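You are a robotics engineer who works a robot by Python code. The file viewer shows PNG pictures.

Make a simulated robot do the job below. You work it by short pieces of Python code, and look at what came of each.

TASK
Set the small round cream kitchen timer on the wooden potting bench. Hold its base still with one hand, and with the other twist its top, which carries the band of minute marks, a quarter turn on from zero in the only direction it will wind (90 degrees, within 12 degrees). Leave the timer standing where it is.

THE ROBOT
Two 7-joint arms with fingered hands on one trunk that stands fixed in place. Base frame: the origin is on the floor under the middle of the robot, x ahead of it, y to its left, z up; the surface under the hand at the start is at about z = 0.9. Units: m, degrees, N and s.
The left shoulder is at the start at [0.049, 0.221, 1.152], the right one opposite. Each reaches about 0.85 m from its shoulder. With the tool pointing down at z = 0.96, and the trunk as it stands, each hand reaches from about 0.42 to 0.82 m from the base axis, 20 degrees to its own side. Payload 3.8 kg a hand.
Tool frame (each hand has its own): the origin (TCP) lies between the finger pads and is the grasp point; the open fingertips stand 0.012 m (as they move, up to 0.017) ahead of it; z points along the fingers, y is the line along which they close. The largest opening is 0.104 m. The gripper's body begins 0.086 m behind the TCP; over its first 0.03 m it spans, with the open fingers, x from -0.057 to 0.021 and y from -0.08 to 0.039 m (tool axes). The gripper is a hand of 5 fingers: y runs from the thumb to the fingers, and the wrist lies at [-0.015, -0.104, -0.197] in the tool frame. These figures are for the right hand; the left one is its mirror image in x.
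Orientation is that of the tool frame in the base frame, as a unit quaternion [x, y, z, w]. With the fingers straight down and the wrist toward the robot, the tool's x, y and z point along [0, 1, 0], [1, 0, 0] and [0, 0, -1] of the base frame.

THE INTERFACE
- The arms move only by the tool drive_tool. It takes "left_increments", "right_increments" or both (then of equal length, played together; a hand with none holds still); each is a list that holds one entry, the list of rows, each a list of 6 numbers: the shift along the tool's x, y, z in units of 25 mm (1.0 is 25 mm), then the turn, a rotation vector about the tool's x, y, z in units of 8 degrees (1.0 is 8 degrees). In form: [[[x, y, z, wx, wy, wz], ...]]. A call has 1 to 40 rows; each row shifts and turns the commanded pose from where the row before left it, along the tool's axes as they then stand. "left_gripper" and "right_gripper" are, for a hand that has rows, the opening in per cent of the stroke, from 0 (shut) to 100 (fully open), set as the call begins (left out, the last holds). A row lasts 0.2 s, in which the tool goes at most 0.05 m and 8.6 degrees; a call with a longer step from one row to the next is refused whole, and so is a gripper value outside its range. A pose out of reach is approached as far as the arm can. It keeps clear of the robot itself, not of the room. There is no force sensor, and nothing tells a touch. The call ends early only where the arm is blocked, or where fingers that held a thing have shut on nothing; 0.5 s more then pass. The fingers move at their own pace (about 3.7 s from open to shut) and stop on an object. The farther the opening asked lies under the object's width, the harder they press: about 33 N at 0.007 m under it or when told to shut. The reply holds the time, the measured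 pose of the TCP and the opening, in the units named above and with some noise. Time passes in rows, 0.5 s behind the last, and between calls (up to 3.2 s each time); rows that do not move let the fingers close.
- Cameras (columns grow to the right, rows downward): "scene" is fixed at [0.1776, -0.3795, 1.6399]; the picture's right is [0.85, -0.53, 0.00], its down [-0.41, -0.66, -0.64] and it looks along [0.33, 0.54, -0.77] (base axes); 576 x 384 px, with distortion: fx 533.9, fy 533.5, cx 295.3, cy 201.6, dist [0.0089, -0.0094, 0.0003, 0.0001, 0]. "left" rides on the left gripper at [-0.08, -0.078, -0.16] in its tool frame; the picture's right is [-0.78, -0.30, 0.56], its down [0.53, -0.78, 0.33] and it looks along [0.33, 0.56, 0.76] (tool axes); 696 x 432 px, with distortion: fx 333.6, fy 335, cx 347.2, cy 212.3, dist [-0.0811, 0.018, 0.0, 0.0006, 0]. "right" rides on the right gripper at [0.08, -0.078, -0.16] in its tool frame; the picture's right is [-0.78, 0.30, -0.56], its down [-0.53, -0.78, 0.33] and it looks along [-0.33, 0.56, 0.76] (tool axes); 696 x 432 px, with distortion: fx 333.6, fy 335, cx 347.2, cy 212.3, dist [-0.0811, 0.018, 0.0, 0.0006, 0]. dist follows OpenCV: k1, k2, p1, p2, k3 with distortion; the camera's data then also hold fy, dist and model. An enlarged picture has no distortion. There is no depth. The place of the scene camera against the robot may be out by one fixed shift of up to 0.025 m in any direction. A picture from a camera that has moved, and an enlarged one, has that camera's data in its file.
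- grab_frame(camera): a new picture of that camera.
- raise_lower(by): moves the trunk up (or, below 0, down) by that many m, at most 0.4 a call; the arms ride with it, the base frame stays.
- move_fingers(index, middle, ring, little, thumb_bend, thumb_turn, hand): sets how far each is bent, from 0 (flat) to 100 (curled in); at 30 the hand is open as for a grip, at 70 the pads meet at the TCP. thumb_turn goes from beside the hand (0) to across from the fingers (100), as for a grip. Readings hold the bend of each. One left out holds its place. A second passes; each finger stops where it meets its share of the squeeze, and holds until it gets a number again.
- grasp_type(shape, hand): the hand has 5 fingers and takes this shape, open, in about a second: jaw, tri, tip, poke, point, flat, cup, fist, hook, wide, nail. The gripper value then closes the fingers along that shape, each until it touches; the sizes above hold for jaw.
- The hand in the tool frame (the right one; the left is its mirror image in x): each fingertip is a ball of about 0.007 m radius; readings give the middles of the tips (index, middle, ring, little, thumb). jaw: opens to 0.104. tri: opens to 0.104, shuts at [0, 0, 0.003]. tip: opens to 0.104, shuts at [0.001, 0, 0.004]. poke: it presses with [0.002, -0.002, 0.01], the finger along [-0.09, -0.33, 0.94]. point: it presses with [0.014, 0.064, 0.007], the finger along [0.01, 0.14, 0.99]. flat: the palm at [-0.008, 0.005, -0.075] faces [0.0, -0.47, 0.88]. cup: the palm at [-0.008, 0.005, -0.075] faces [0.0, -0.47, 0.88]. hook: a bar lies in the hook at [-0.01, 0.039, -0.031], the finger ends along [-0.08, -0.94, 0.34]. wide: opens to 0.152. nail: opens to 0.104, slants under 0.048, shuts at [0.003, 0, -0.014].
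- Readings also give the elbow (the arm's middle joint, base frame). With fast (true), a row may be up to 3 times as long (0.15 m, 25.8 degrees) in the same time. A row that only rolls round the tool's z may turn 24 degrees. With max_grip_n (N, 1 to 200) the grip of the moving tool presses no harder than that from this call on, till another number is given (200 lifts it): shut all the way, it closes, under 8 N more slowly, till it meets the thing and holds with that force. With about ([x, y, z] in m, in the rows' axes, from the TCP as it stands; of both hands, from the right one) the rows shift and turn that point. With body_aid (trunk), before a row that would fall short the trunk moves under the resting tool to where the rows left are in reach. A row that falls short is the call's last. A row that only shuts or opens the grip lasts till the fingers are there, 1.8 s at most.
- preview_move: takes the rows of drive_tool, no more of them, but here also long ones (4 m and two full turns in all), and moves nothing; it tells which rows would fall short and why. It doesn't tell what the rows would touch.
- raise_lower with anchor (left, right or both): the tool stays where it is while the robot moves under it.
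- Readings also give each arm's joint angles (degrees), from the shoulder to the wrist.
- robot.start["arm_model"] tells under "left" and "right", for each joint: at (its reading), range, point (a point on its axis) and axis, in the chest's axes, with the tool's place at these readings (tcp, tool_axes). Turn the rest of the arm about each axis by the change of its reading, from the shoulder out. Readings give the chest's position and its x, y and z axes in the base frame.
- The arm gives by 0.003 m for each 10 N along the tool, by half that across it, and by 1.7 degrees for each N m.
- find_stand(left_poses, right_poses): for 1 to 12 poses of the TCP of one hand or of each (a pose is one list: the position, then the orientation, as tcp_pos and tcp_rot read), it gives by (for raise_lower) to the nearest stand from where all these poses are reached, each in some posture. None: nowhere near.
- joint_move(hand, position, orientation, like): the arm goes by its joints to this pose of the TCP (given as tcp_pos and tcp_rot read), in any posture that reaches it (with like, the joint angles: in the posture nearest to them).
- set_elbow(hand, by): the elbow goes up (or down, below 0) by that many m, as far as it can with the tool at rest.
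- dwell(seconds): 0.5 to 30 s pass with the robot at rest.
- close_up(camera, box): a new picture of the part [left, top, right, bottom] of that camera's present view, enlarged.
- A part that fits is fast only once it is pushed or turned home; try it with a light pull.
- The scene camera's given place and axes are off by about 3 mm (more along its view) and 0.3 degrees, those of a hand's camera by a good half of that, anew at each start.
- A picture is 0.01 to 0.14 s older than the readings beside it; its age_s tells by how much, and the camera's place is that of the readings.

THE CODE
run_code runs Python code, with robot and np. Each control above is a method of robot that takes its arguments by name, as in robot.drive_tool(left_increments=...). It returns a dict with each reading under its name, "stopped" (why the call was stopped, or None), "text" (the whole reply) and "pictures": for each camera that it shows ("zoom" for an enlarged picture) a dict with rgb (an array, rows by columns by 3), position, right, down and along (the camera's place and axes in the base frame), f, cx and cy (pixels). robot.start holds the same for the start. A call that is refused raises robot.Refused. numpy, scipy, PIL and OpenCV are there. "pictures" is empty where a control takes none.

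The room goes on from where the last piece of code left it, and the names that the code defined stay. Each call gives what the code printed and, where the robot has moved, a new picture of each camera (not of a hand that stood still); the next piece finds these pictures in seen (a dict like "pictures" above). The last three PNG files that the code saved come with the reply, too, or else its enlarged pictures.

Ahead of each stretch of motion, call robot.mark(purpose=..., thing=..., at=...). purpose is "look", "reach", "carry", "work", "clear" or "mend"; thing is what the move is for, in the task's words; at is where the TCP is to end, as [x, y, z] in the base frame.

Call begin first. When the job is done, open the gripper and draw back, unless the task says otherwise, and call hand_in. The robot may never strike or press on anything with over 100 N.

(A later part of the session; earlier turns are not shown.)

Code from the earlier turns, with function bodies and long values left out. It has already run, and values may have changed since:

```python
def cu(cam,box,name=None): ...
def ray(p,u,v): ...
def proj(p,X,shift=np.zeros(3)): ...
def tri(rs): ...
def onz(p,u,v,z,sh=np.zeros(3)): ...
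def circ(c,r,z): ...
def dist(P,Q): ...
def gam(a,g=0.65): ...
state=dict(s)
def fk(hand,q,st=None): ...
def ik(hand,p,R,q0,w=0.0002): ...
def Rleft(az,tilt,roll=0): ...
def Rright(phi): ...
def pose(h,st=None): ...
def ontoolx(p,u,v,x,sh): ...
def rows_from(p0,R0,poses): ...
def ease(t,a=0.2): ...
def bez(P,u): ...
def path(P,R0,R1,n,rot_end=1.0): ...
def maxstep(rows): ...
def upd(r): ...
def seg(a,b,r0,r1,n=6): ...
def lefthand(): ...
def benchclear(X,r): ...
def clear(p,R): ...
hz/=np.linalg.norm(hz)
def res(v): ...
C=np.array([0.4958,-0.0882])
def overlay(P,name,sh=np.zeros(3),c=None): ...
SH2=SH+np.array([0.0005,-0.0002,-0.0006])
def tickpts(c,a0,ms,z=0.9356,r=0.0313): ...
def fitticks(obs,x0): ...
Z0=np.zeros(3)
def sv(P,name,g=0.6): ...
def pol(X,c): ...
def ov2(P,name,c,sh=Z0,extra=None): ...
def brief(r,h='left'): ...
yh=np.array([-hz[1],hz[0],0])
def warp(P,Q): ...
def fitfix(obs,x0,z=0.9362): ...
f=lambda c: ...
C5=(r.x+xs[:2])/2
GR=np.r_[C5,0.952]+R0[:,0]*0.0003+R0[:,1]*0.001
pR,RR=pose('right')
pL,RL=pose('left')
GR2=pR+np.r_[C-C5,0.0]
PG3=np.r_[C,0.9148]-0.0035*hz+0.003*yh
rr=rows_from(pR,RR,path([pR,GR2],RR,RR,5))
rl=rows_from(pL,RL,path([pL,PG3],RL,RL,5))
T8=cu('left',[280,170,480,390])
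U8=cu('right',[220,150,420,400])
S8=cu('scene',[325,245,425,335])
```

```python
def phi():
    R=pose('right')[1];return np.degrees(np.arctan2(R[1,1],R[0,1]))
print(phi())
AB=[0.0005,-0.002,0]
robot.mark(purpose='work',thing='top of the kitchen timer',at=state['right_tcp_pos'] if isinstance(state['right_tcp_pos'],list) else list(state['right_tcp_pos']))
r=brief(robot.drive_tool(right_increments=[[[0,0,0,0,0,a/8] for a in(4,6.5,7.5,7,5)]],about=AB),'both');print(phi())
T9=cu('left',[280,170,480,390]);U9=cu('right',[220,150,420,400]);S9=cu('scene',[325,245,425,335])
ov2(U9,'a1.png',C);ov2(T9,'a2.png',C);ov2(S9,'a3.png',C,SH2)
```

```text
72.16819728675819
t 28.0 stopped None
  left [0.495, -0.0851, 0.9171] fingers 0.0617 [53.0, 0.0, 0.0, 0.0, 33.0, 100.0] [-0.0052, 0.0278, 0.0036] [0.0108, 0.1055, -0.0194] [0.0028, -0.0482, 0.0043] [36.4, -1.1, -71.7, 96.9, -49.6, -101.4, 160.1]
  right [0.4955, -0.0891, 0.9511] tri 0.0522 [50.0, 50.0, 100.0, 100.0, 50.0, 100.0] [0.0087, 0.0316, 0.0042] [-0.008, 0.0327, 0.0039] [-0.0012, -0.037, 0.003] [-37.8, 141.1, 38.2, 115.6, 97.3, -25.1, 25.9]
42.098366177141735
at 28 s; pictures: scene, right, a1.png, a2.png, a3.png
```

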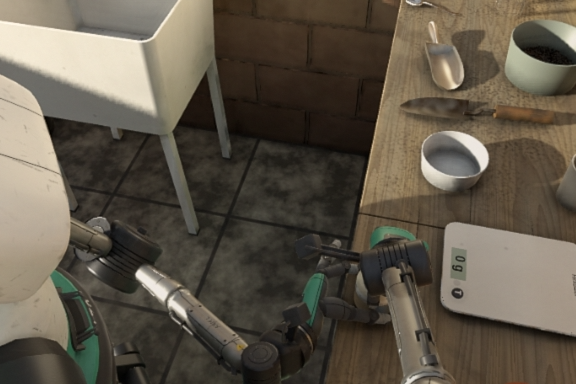

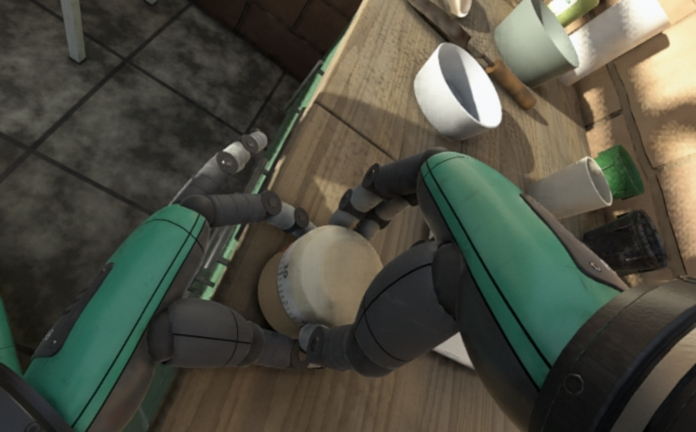

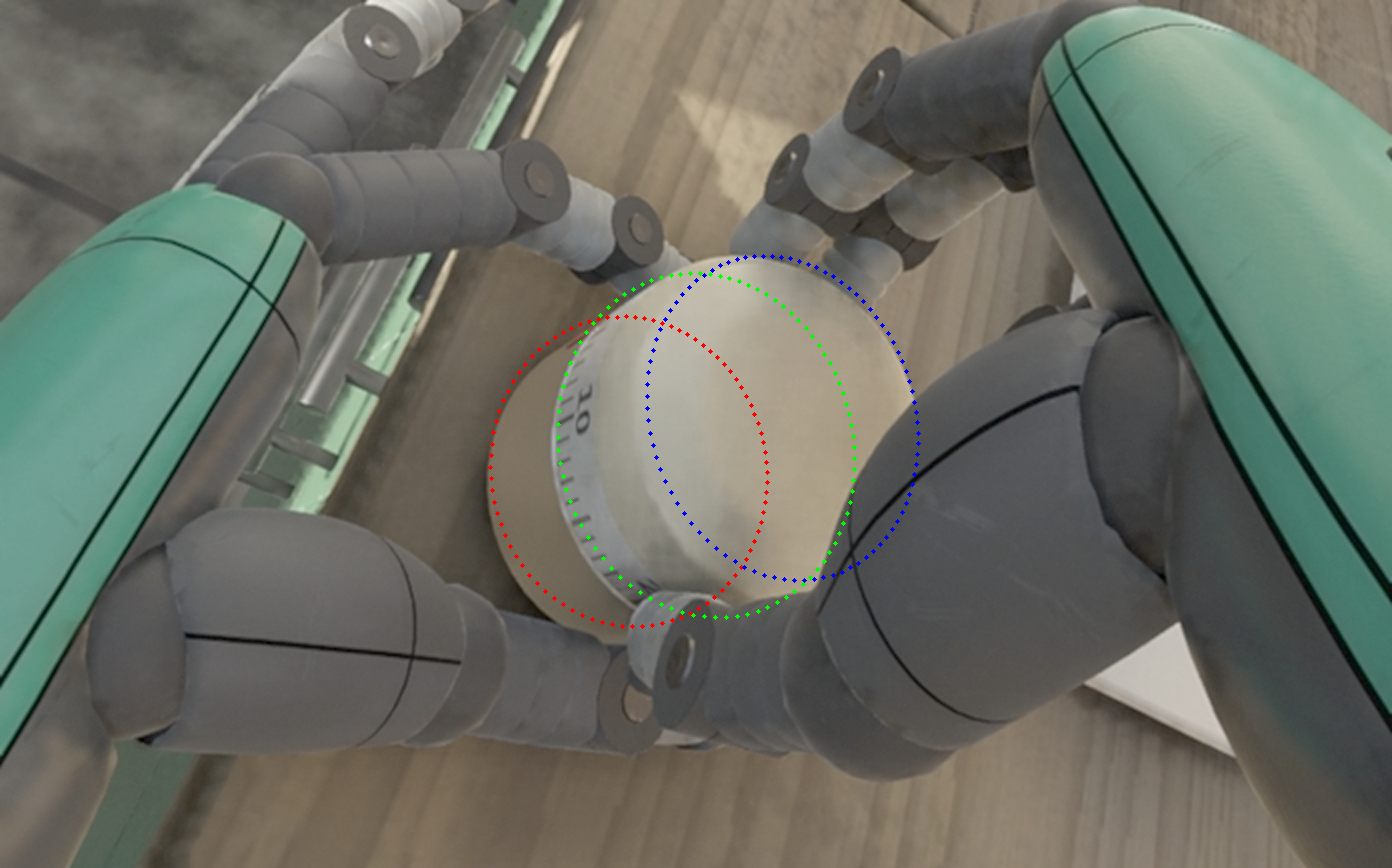

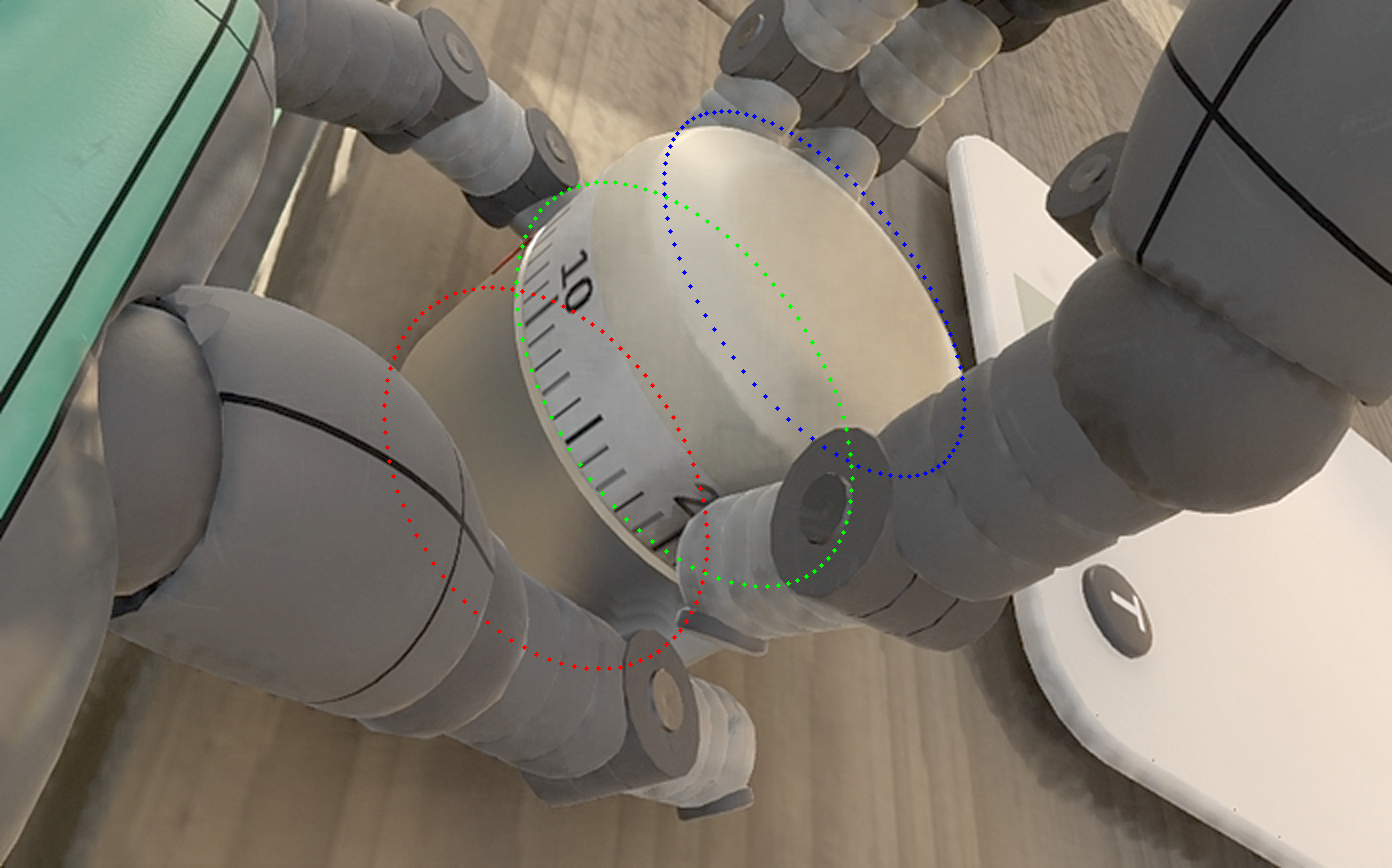

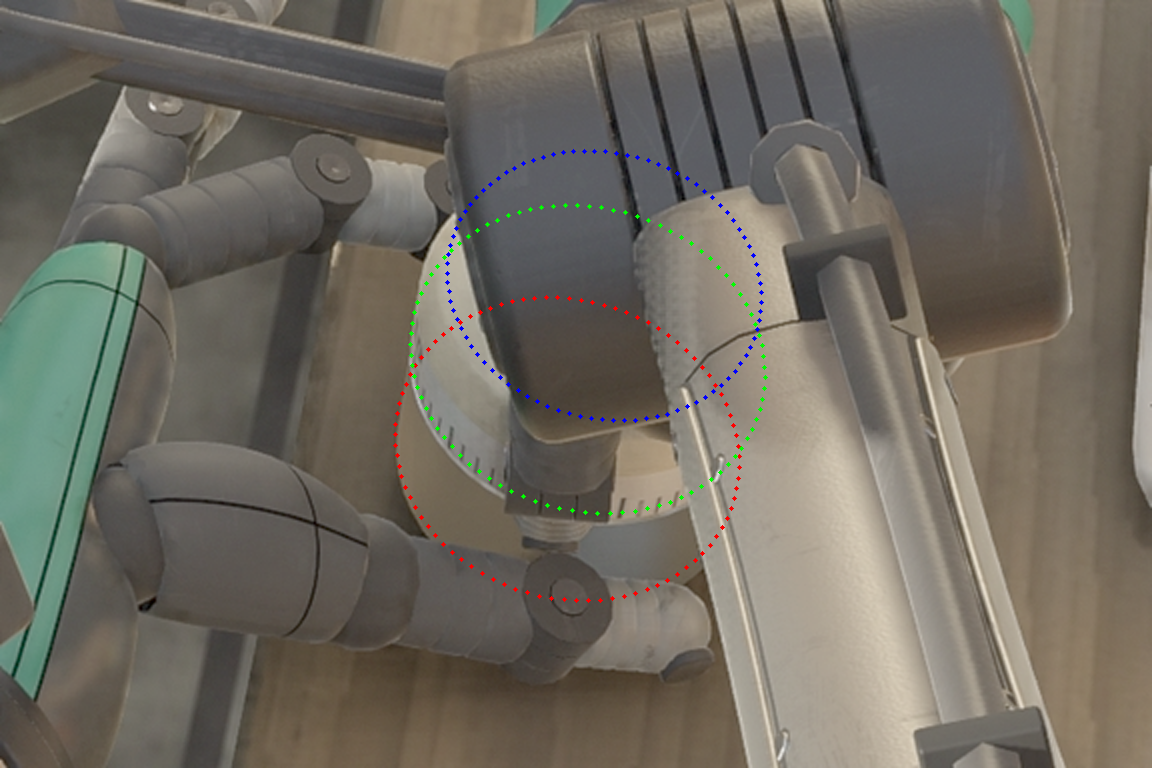

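```python
steps=[4,6.5,7.5,7.5,7.5,7.5,7.5,7,5.5,3.5];print(sum(steps))
rows=[[0,0,0,0,0,a/8] for a in steps]
pv=robot.preview_move(right_increments=[rows]);print(pv['text'])
pL,RL=pose('left');cam=pL+RL@np.array([-0.08,-0.078,-0.16]);pR,_=pose('right')
print(cam,min(np.linalg.norm(pR+Rright(f)@(np.array([-0.015,-0.104,-0.197])+t*np.array([0,0.6,0.8]))-cam) for f in range(-25,43) for t in np.linspace(0,0.08,9)))
if pv['text'].startswith('every row'):
    robot.mark(purpose='work',thing='top of the kitchen timer',at=pR.tolist())
    r=brief(robot.drive_tool(right_increments=[rows],about=[0,-0.002,0]),'both');print(phi())
    T9=cu('left',[280,170,480,390]);U9=cu('right',[240,205,400,350]);S9=cu('scene',[325,245,425,335])
    sv(U9,'a1.png');ov2(T9,'a2.png',C);ov2(S9,'a3.png',C,SH2)
```

```text
64.0
every row is in reach
right fingertips at the last pose, as now bent (base frame): [[0.528, -0.092, 0.948], [0.523, -0.108, 0.948], [0.482, -0.11, 1.018], [0.475, -0.12, 1.022], [0.46, -0.075, 0.949]]
[ 0.3488 -0.1131  1.0433] 0.09737131262792934
t 30.4 stopped None
  left [0.4947, -0.0848, 0.916] fingers 0.0607 [54.0, 0.0, 0.0, 0.0, 33.0, 100.0] [-0.0063, 0.0263, 0.0032] [0.0108, 0.1055, -0.0194] [0.0028, -0.0482, 0.0043] [36.3, -1.1, -71.8, 96.8, -49.5, -101.4, 160.2]
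  right [0.4965, -0.0913, 0.9531] tri 0.0519 [50.0, 50.0, 100.0, 100.0, 51.0, 100.0] [0.0083, 0.0329, 0.0038] [-0.008, 0.0327, 0.0039] [0.0005, -0.0362, 0.0029] [-55.7, 146.7, 62.6, 116.7, 67.6, -78.2, 108.1]
-22.015877607571515
at 30 s; pictures: scene, right, a1.png, a2.png, a3.png
```

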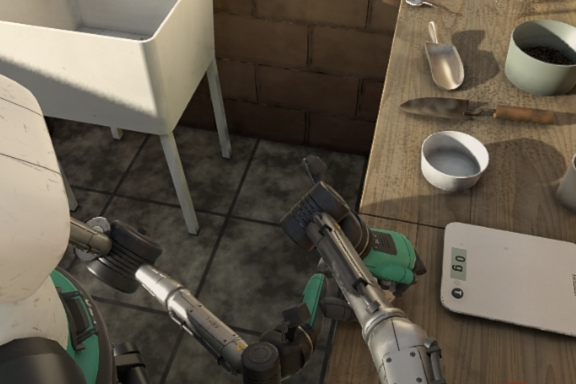

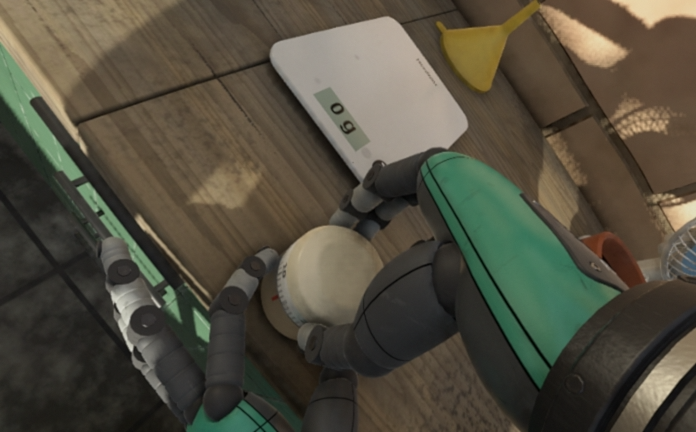

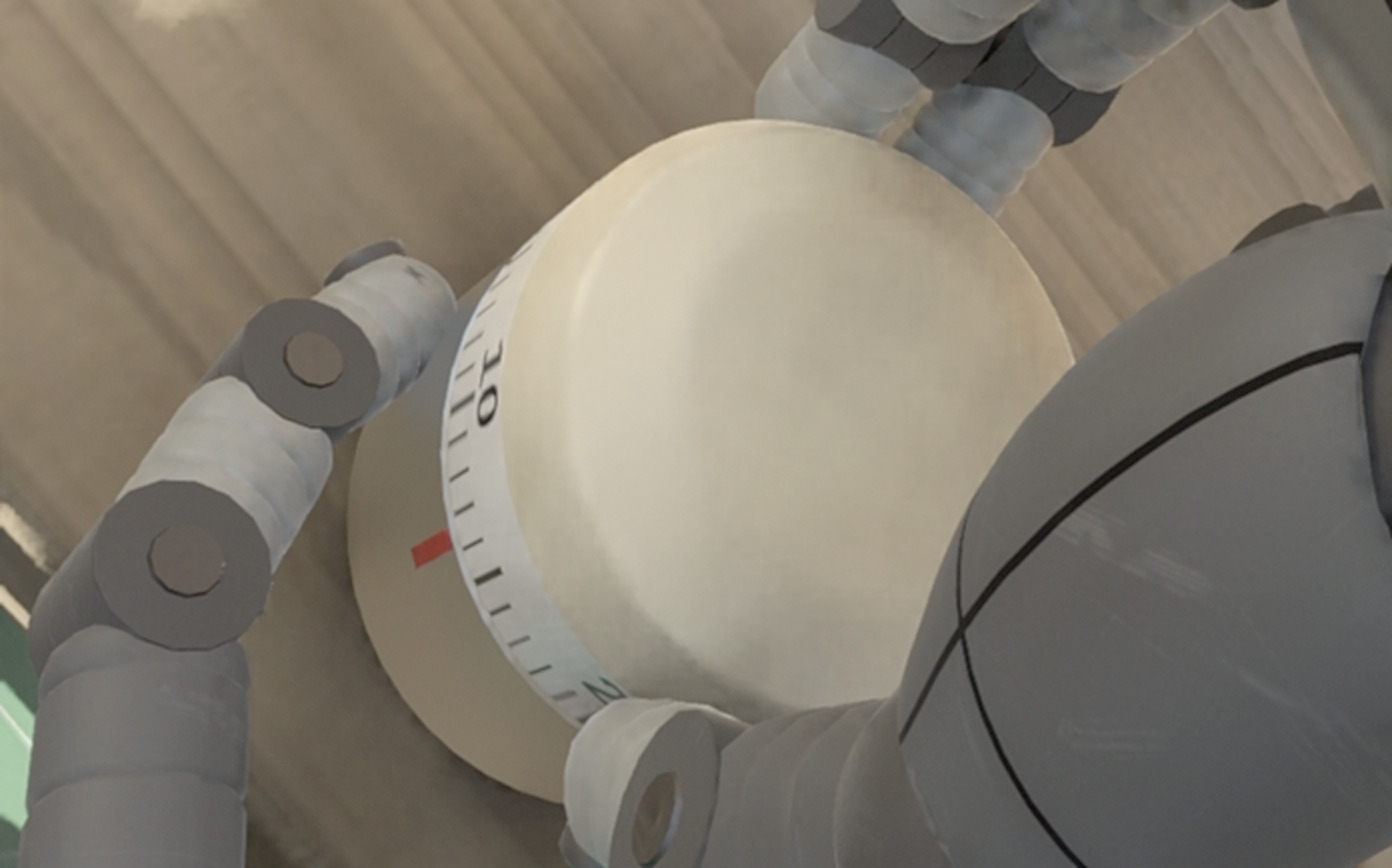

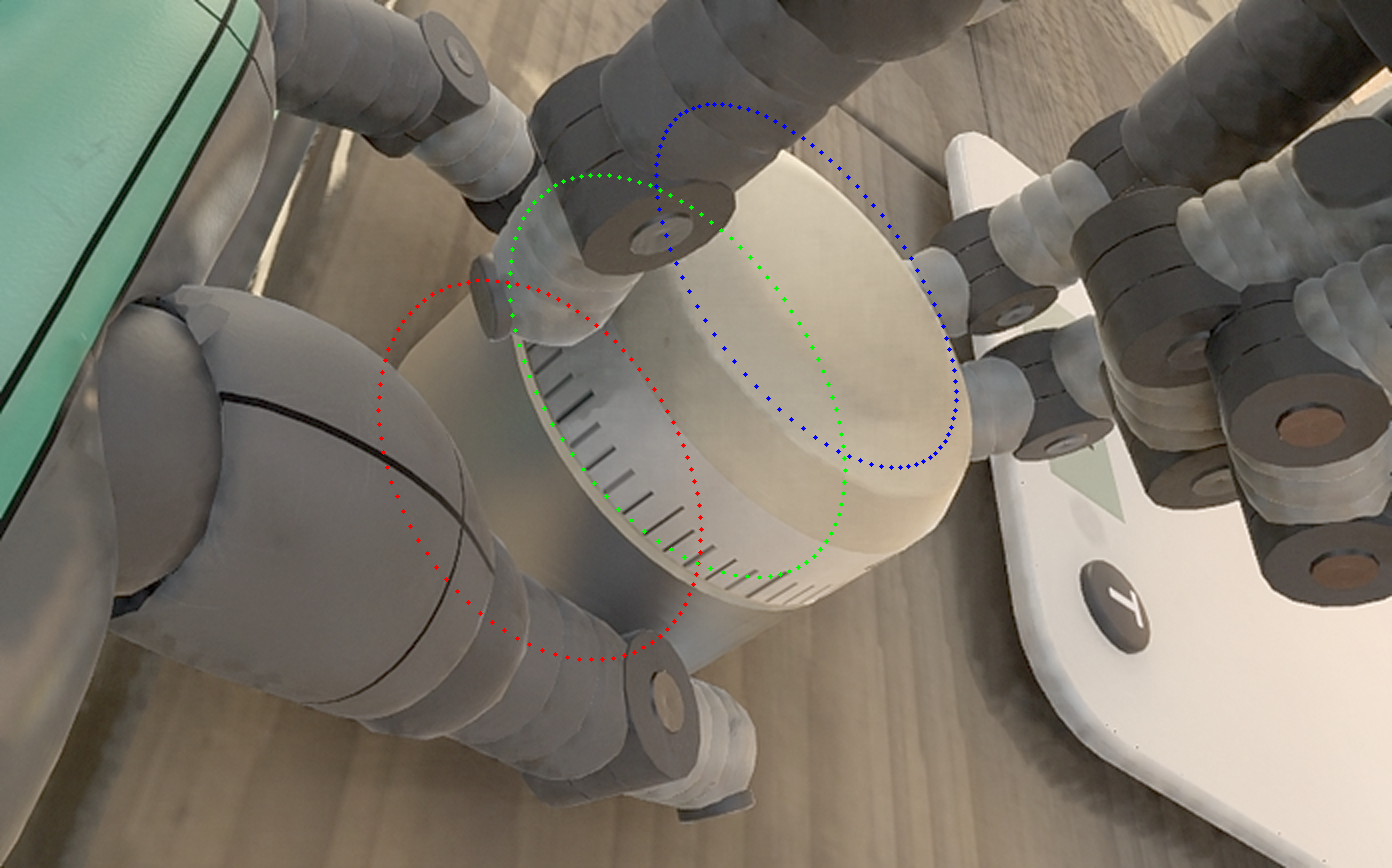

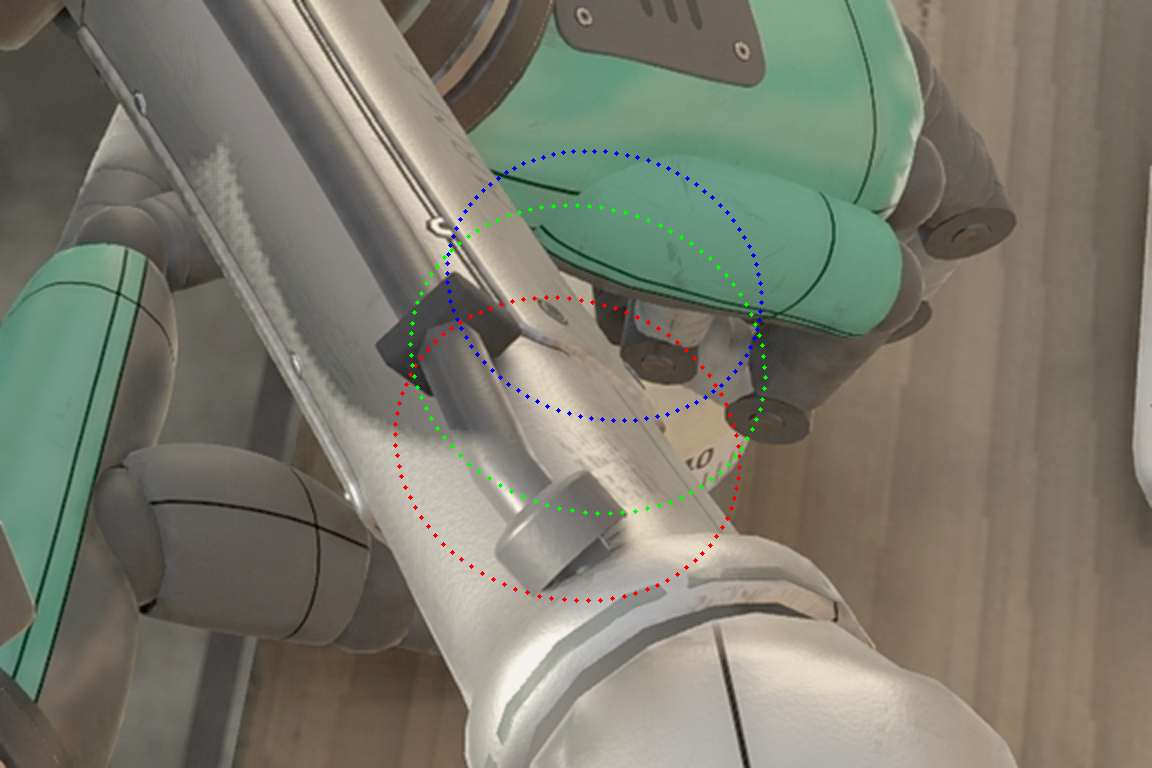

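```python
xx,e=fitfix([(U9,Z0,{8:(460,350),9:(454,380),10:(451,413),11:(449,445),12:(450,478),13:(454,514),14:(463,549),15:(475,582),16:(491,614),17:(509,646),18:(530,675)})],[*C,30]);print(xx,e)
def ptr(P,c,uvs,sh=Z0):
    out=[]
    for uv in uvs:
        o,d=ray(P,uv[0]/2,uv[1]/2);o=o+sh
        a=d[:2]@d[:2];b=2*d[:2]@(o[:2]-c);cc=(o[:2]-c)@(o[:2]-c)-0.0315**2
        t=(-b-np.sqrt(b*b-4*a*cc))/2/a;out.append(pol(o+t*d,c))
    return out
pp=ptr(U9,xx[:2],[(415,558),(432,549),(449,541)]);print(pp,[q[1]-xx[2] for q in pp])
for tot in(6,7,8,9,10):
    pv=robot.preview_move(right_increments=[[[0,0,0,0,0,tot/24]]*3]);print(tot,pv['text'].split('\n')[0])
pR,RR=pose('right');q=np.array(state['right_joint angles'])
for f in(-22,-26,-28,-30,-32):
    q,e=ik('right',pR,Rright(f),q);print(f,q.round(1),round(e,4))
```

```text
[ 0.4945 -0.0898 28.2769] 2.018364354736036
[(0.0315, 110.8, 0.9254), (0.0315, 110.3, 0.9298), (0.0315, 110.0, 0.9341)] [np.float64(82.52307856515353), np.float64(82.02307856515353), np.float64(81.72307856515354)]
6 every row is in reach
7 every row is in reach
8 every row is in reach
9 every row is in reach
10 every row is in reach
-22 [-55.8 146.8  62.4 116.5  67.5 -78.2 107.9] 0.0
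-26 [-59.1 147.   65.9 115.4  67.  -83.  110.3] 0.0
-28 [-61.3 147.   68.1 114.8  66.4 -85.7 111.3] 0.0
-30 [-63.7 147.   70.6 114.1  65.6 -88.5 112.2] 0.0
-32 [-66.  147.   72.9 113.6  64.9 -91.1 113.1] 0.0042
at 30 s; pictures: scene
```

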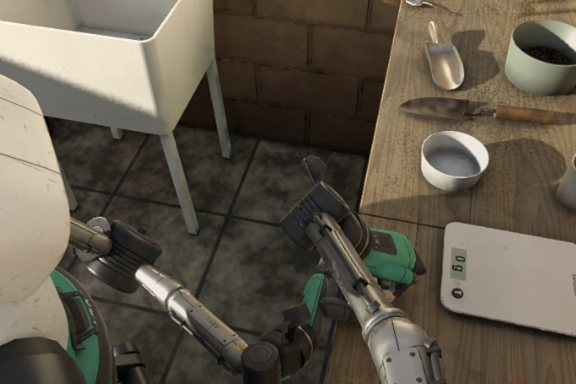

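```python
robot.mark(purpose='work',thing='top of the kitchen timer',at=pR.tolist())
r=brief(robot.drive_tool(right_increments=[[[0,0,0,0,0,a/8] for a in(3,3.3,2.2)]],about=[0,-0.002,0]),'both');print(phi())
T9=cu('left',[280,170,480,390]);U9=cu('right',[240,205,400,350])
sv(U9,'a1.png');sv(T9,'a2.png')
```

```text
t 31.5 stopped None
  left [0.4933, -0.0862, 0.915] fingers 0.0606 [55.0, 0.0, 0.0, 0.0, 33.0, 100.0] [-0.0063, 0.0263, 0.0032] [0.0108, 0.1055, -0.0194] [0.0028, -0.0482, 0.0043] [35.4, -1.4, -71.2, 96.7, -50.4, -100.7, 159.8]
  right [0.4959, -0.0923, 0.9516] tri 0.0526 [50.0, 50.0, 100.0, 100.0, 50.0, 99.0] [0.0083, 0.0329, 0.0038] [-0.0092, 0.0326, 0.0041] [0.0011, -0.0377, 0.0038] [-65.7, 146.8, 72.6, 114.0, 64.6, -90.6, 112.2]
-30.76591526153867
at 31 s; pictures: scene, right, a1.png, a2.png
```

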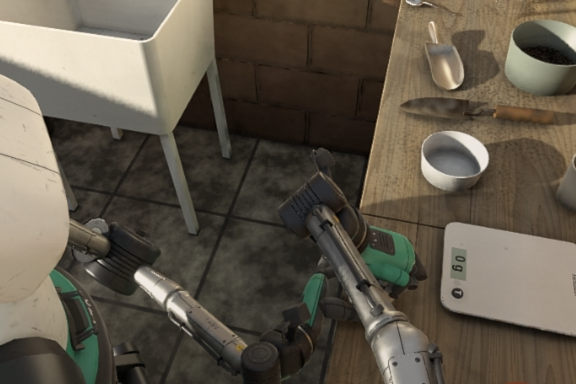

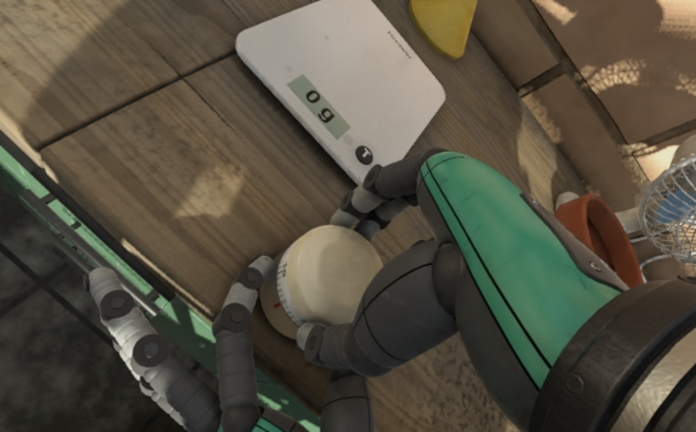

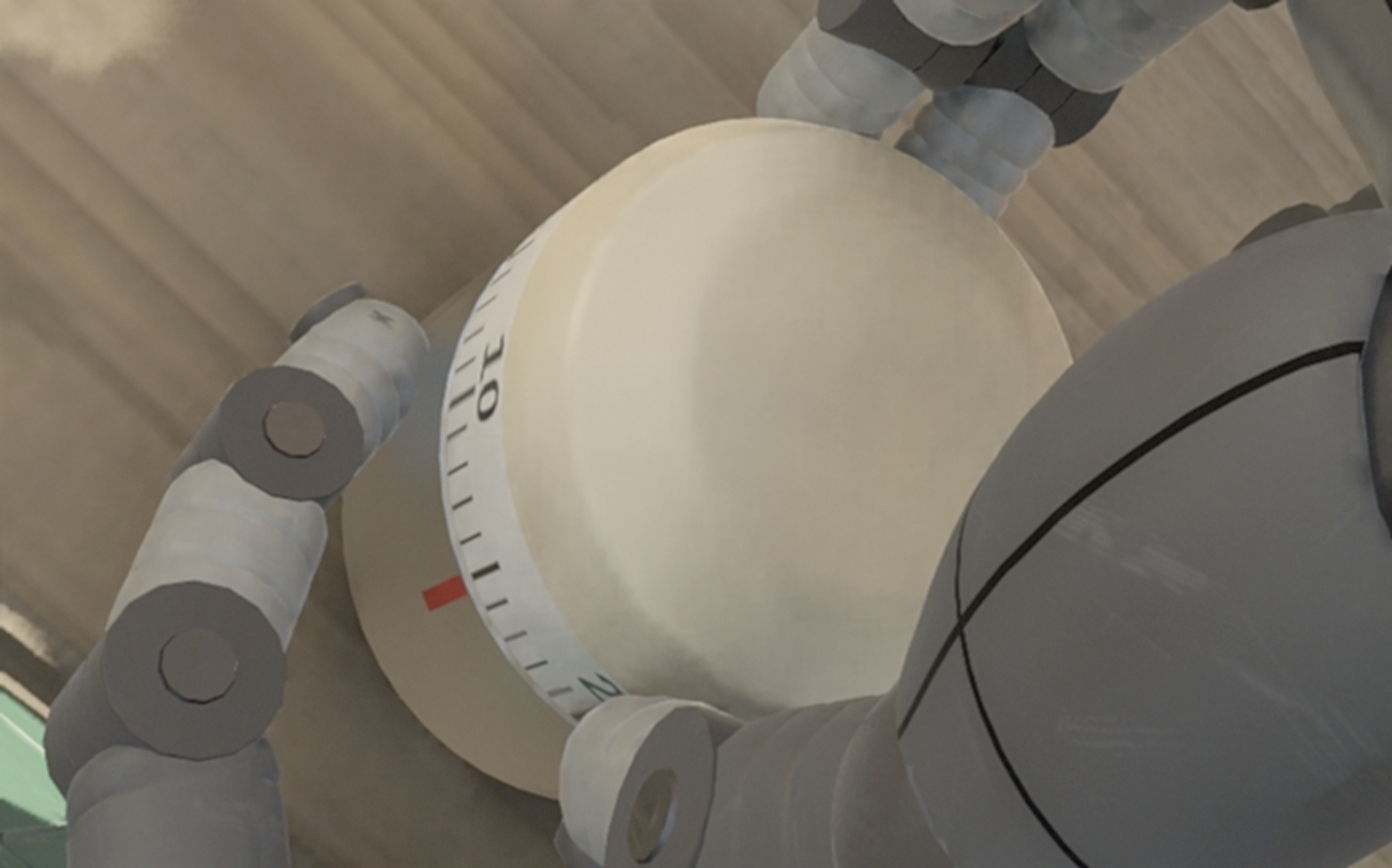

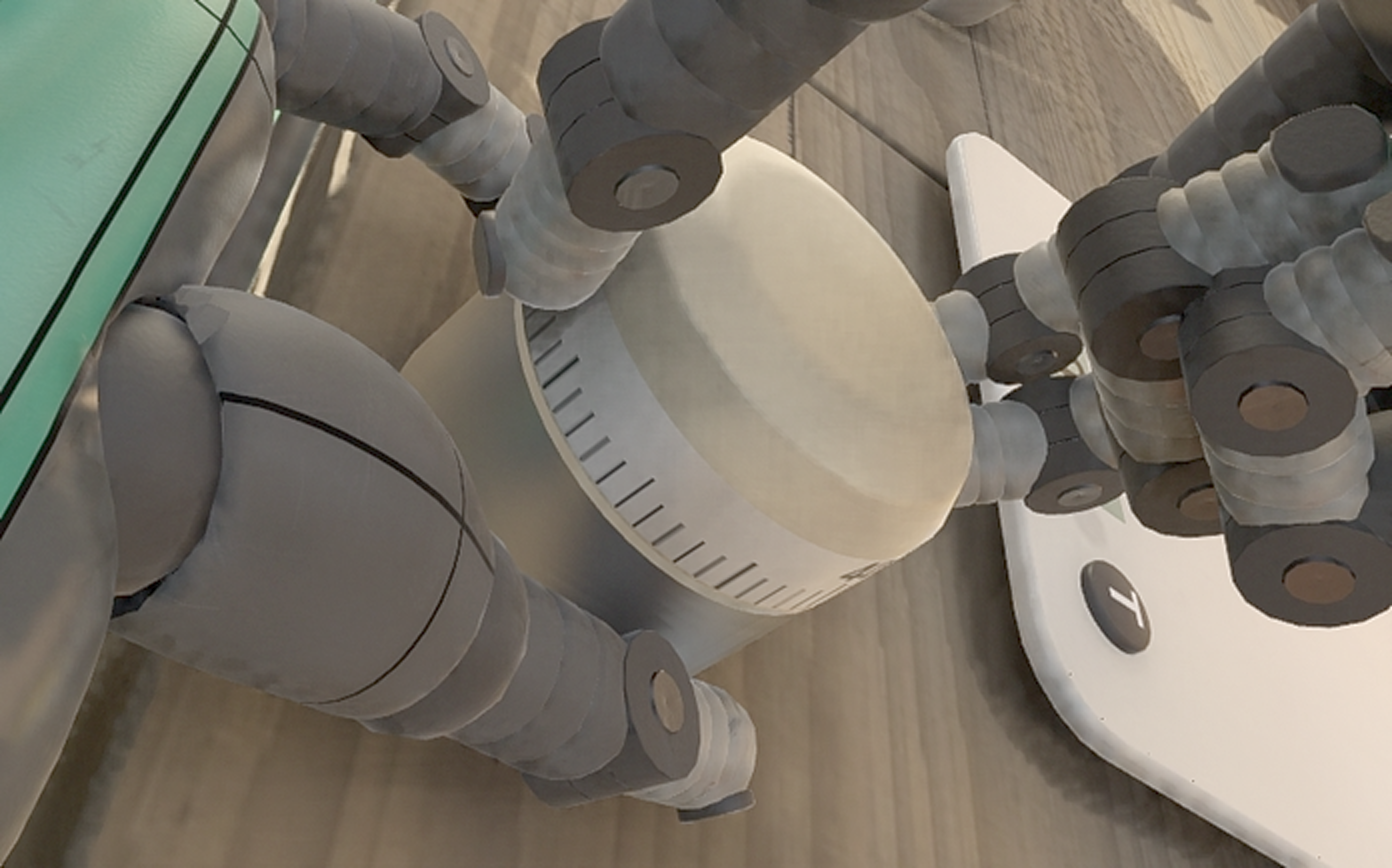

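```python
pR,RR=pose('right');pL,RL=pose('left')
endR=pR+np.array([0.005,-0.02,0.12]);endL=pL-0.055*hz+np.array([0,0.035,0.015])
robot.mark(purpose='clear',thing='base of the kitchen timer',at=endL.tolist())
r=brief(robot.move_fingers(hand='left',index=30,thumb_bend=28,thumb_turn=98),'both')
robot.mark(purpose='clear',thing='top of the kitchen timer',at=endR.tolist())
r=brief(robot.drive_tool(right_increments=[[[0]*6]],right_gripper=78),'both')
T9=cu('left',[280,170,480,390]);U9=cu('right',[240,205,400,350])
sv(U9,'a1.png');sv(T9,'a2.png')
```

```text
t 32.8 stopped None
  left [0.4933, -0.0864, 0.9152] fingers 0.0894 [42.0, 0.0, 0.0, 0.0, 27.0, 97.0] [-0.0053, 0.0433, 0.0046] [0.0108, 0.1055, -0.0194] [-0.0034, -0.0614, 0.0014] [35.5, -1.4, -71.2, 96.8, -50.4, -100.8, 159.7]
  right [0.4959, -0.0899, 0.952] tri 0.0522 [50.0, 50.0, 100.0, 100.0, 50.0, 100.0] [0.0083, 0.0329, 0.0038] [-0.0092, 0.0326, 0.0041] [-0.0003, -0.0371, 0.0031] [-65.7, 147.0, 72.6, 113.9, 64.6, -90.6, 112.4]
t 34.3 stopped None
  left [0.4932, -0.0863, 0.9153] fingers 0.0965 [36.0, 0.0, 0.0, 0.0, 29.0, 97.0] [-0.0056, 0.0503, 0.005] [0.0108, 0.1055, -0.0194] [-0.0034, -0.0614, 0.0014] [35.5, -1.4, -71.2, 96.7, -50.4, -100.8, 159.8]
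  right [0.4958, -0.0902, 0.9528] tri 0.083 [39.0, 39.0, 96.0, 97.0, 38.0, 98.0] [0.0091, 0.0474, 0.0044] [-0.0087, 0.0469, 0.0056] [0.0004, -0.0489, 0.0035] [-65.7, 147.0, 72.7, 113.9, 64.6, -90.7, 112.3]
at 34 s; pictures: scene, right, left, a1.png, a2.png
```

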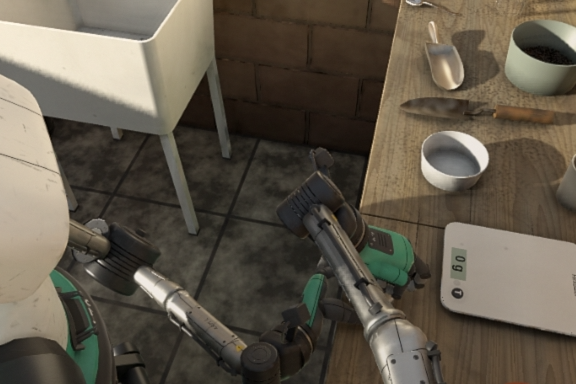

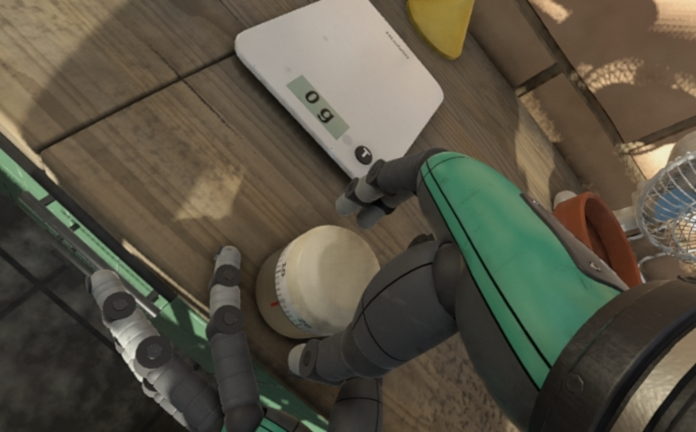

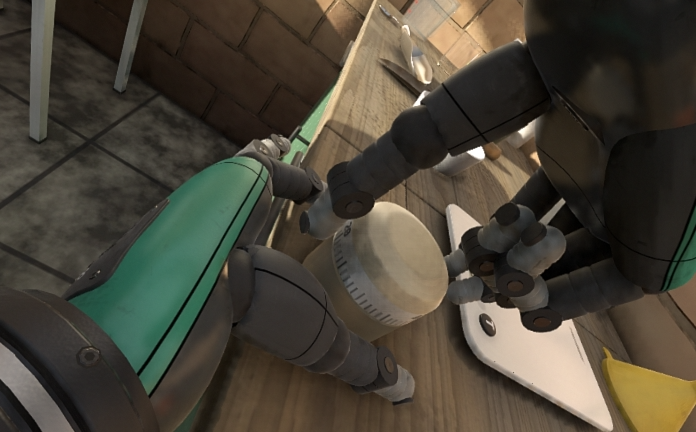

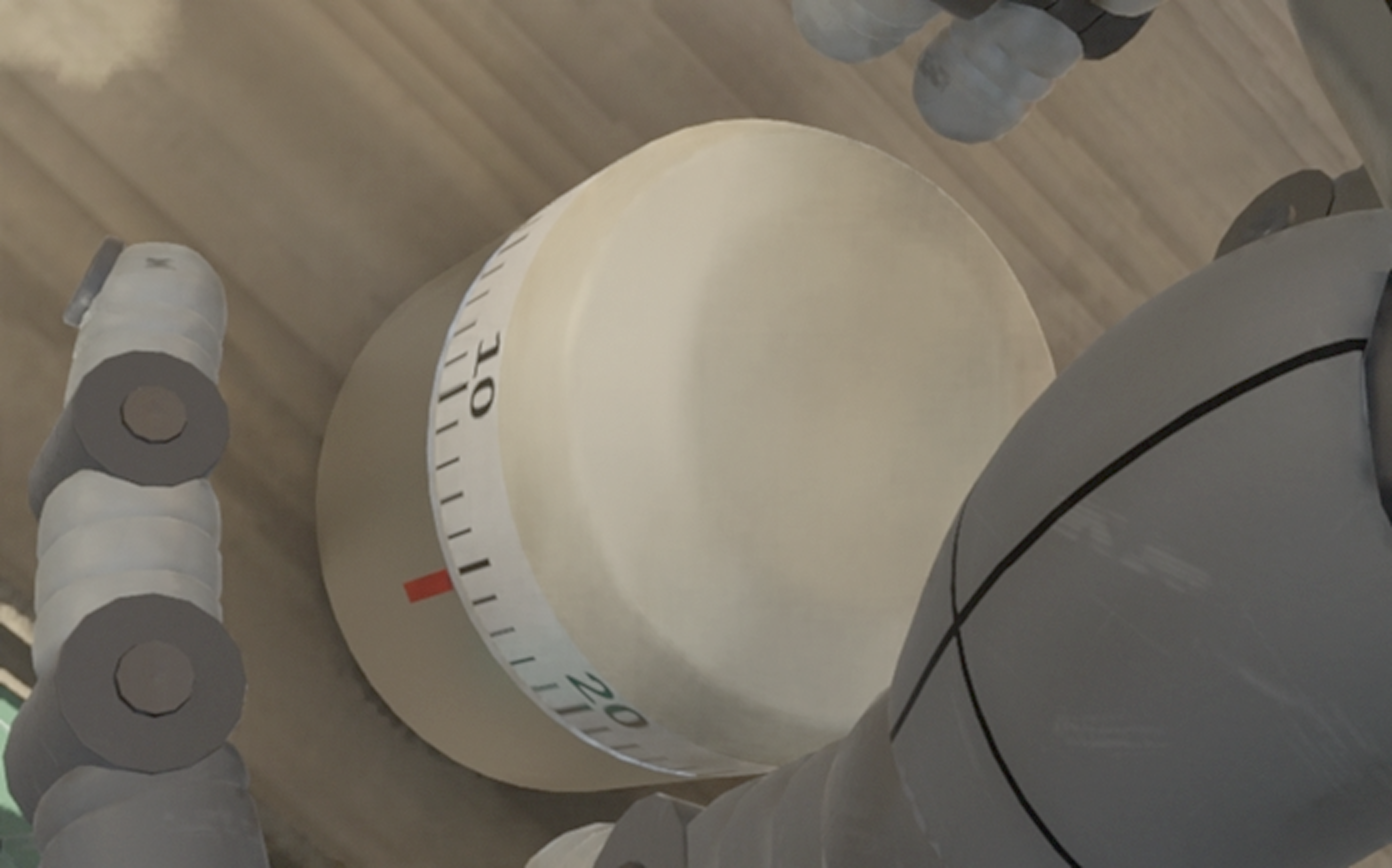

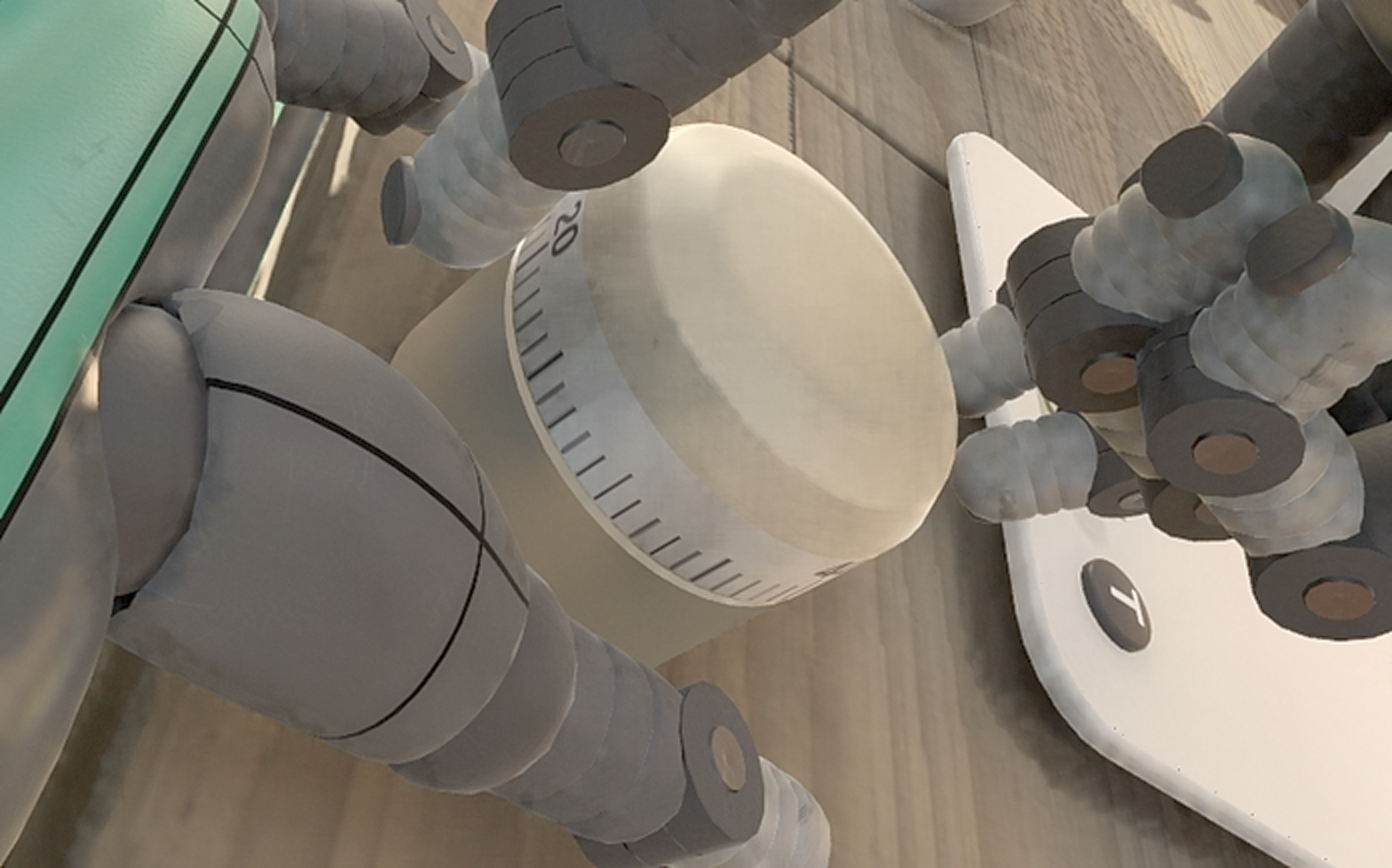

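```python
pR,RR=pose('right');pL,RL=pose('left')
endR=pR+np.array([0.01,-0.02,0.13]);endL=pL-0.085*hz+0.04*yh+np.array([0,0,0.02])
n=10
psR=path([pR,pR+np.array([0,0,0.07]),endR],RR,Rright(-2),n)
psL=path([pL,pL-0.05*hz,endL],RL,RL,n)
for (p,R),(pr,Rr) in zip(psL,psR):
    hs=[(p+R@c,r) for v_ in lefthand().values() for c,r in v_]
    dt=min(np.hypot(max(np.linalg.norm(X[:2]-[0.494,-0.090])-0.031,0),max(X[2]-0.965,0))-r for X,r in hs)
    tr=np.array(state['right_fingertips'])[[0,1,4]]@Rr.T+pr
    dh=min(np.linalg.norm(tr-X,axis=1).min()-r-0.009 for X,r in hs)
    print(p,min(clear(p,R).values()),round(dt*1000),round(dh*1000))
rr=rows_from(pR,RR,psR);rl=rows_from(pL,RL,psL)
pv=robot.preview_move(right_increments=[rr],left_increments=[rl]);print(pv['text'])
if pv['text'].startswith('every row'):
    robot.mark(purpose='clear',thing='kitchen timer',at=endR.tolist())
    r=brief(robot.drive_tool(right_increments=[rr],left_increments=[rl]),'both')
    T10=cu('left',[340,230,520,420]);U10=cu('right',[200,200,360,350]);S10=cu('scene',[325,245,425,335])
    sv(U10,'a1.png');ov2(T10,'a2.png',C);ov2(S10,'a3.png',C,SH2)
```

```text
[ 0.4903 -0.0853  0.9153] 9 13 13
[ 0.4817 -0.0819  0.9156] 9 17 26
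[ 0.4711 -0.0765  0.9165] 10 21 46
[ 0.4613 -0.07    0.9181] 14 23 62
[ 0.4523 -0.0625  0.9203] 19 26 75
[ 0.4442 -0.0539  0.9231] 22 30 89
[ 0.4368 -0.0443  0.9266] 26 35 102
[ 0.4304 -0.0337  0.9306] 30 40 116
[ 0.4261 -0.025   0.9341] 36 45 127
[ 0.4247 -0.022   0.9353] 38 46 131
every row is in reach
left fingertips at the last pose, as now bent (base frame): [[0.446, 0.025, 0.936], [0.434, 0.087, 0.923], [0.422, 0.079, 0.904], [0.397, 0.066, 0.889], [0.409, -0.079, 0.942]]
right fingertips at the last pose, as now bent (base frame): [[0.553, -0.103, 1.078], [0.552, -0.12, 1.077], [0.497, -0.136, 1.139], [0.496, -0.148, 1.145], [0.457, -0.109, 1.079]]
t 37.3 stopped None
  left [0.4245, -0.0215, 0.9362] fingers 0.1046 [30.0, 0.0, 0.0, 0.0, 29.0, 97.0] [-0.0056, 0.0578, 0.0026] [0.0108, 0.1055, -0.0194] [-0.0034, -0.0614, 0.0014] [19.4, 7.7, -68.0, 119.1, -63.0, -100.5, 149.5]
  right [0.5053, -0.1106, 1.0818] tri 0.083 [39.0, 39.0, 95.0, 96.0, 38.0, 98.0] [0.0091, 0.0474, 0.0044] [-0.0087, 0.0469, 0.0056] [0.0004, -0.0489, 0.0035] [-48.6, 134.5, 75.0, 114.5, 79.9, -76.3, 72.3]
at 37 s; pictures: scene, right, left, a1.png, a2.png, a3.png
```

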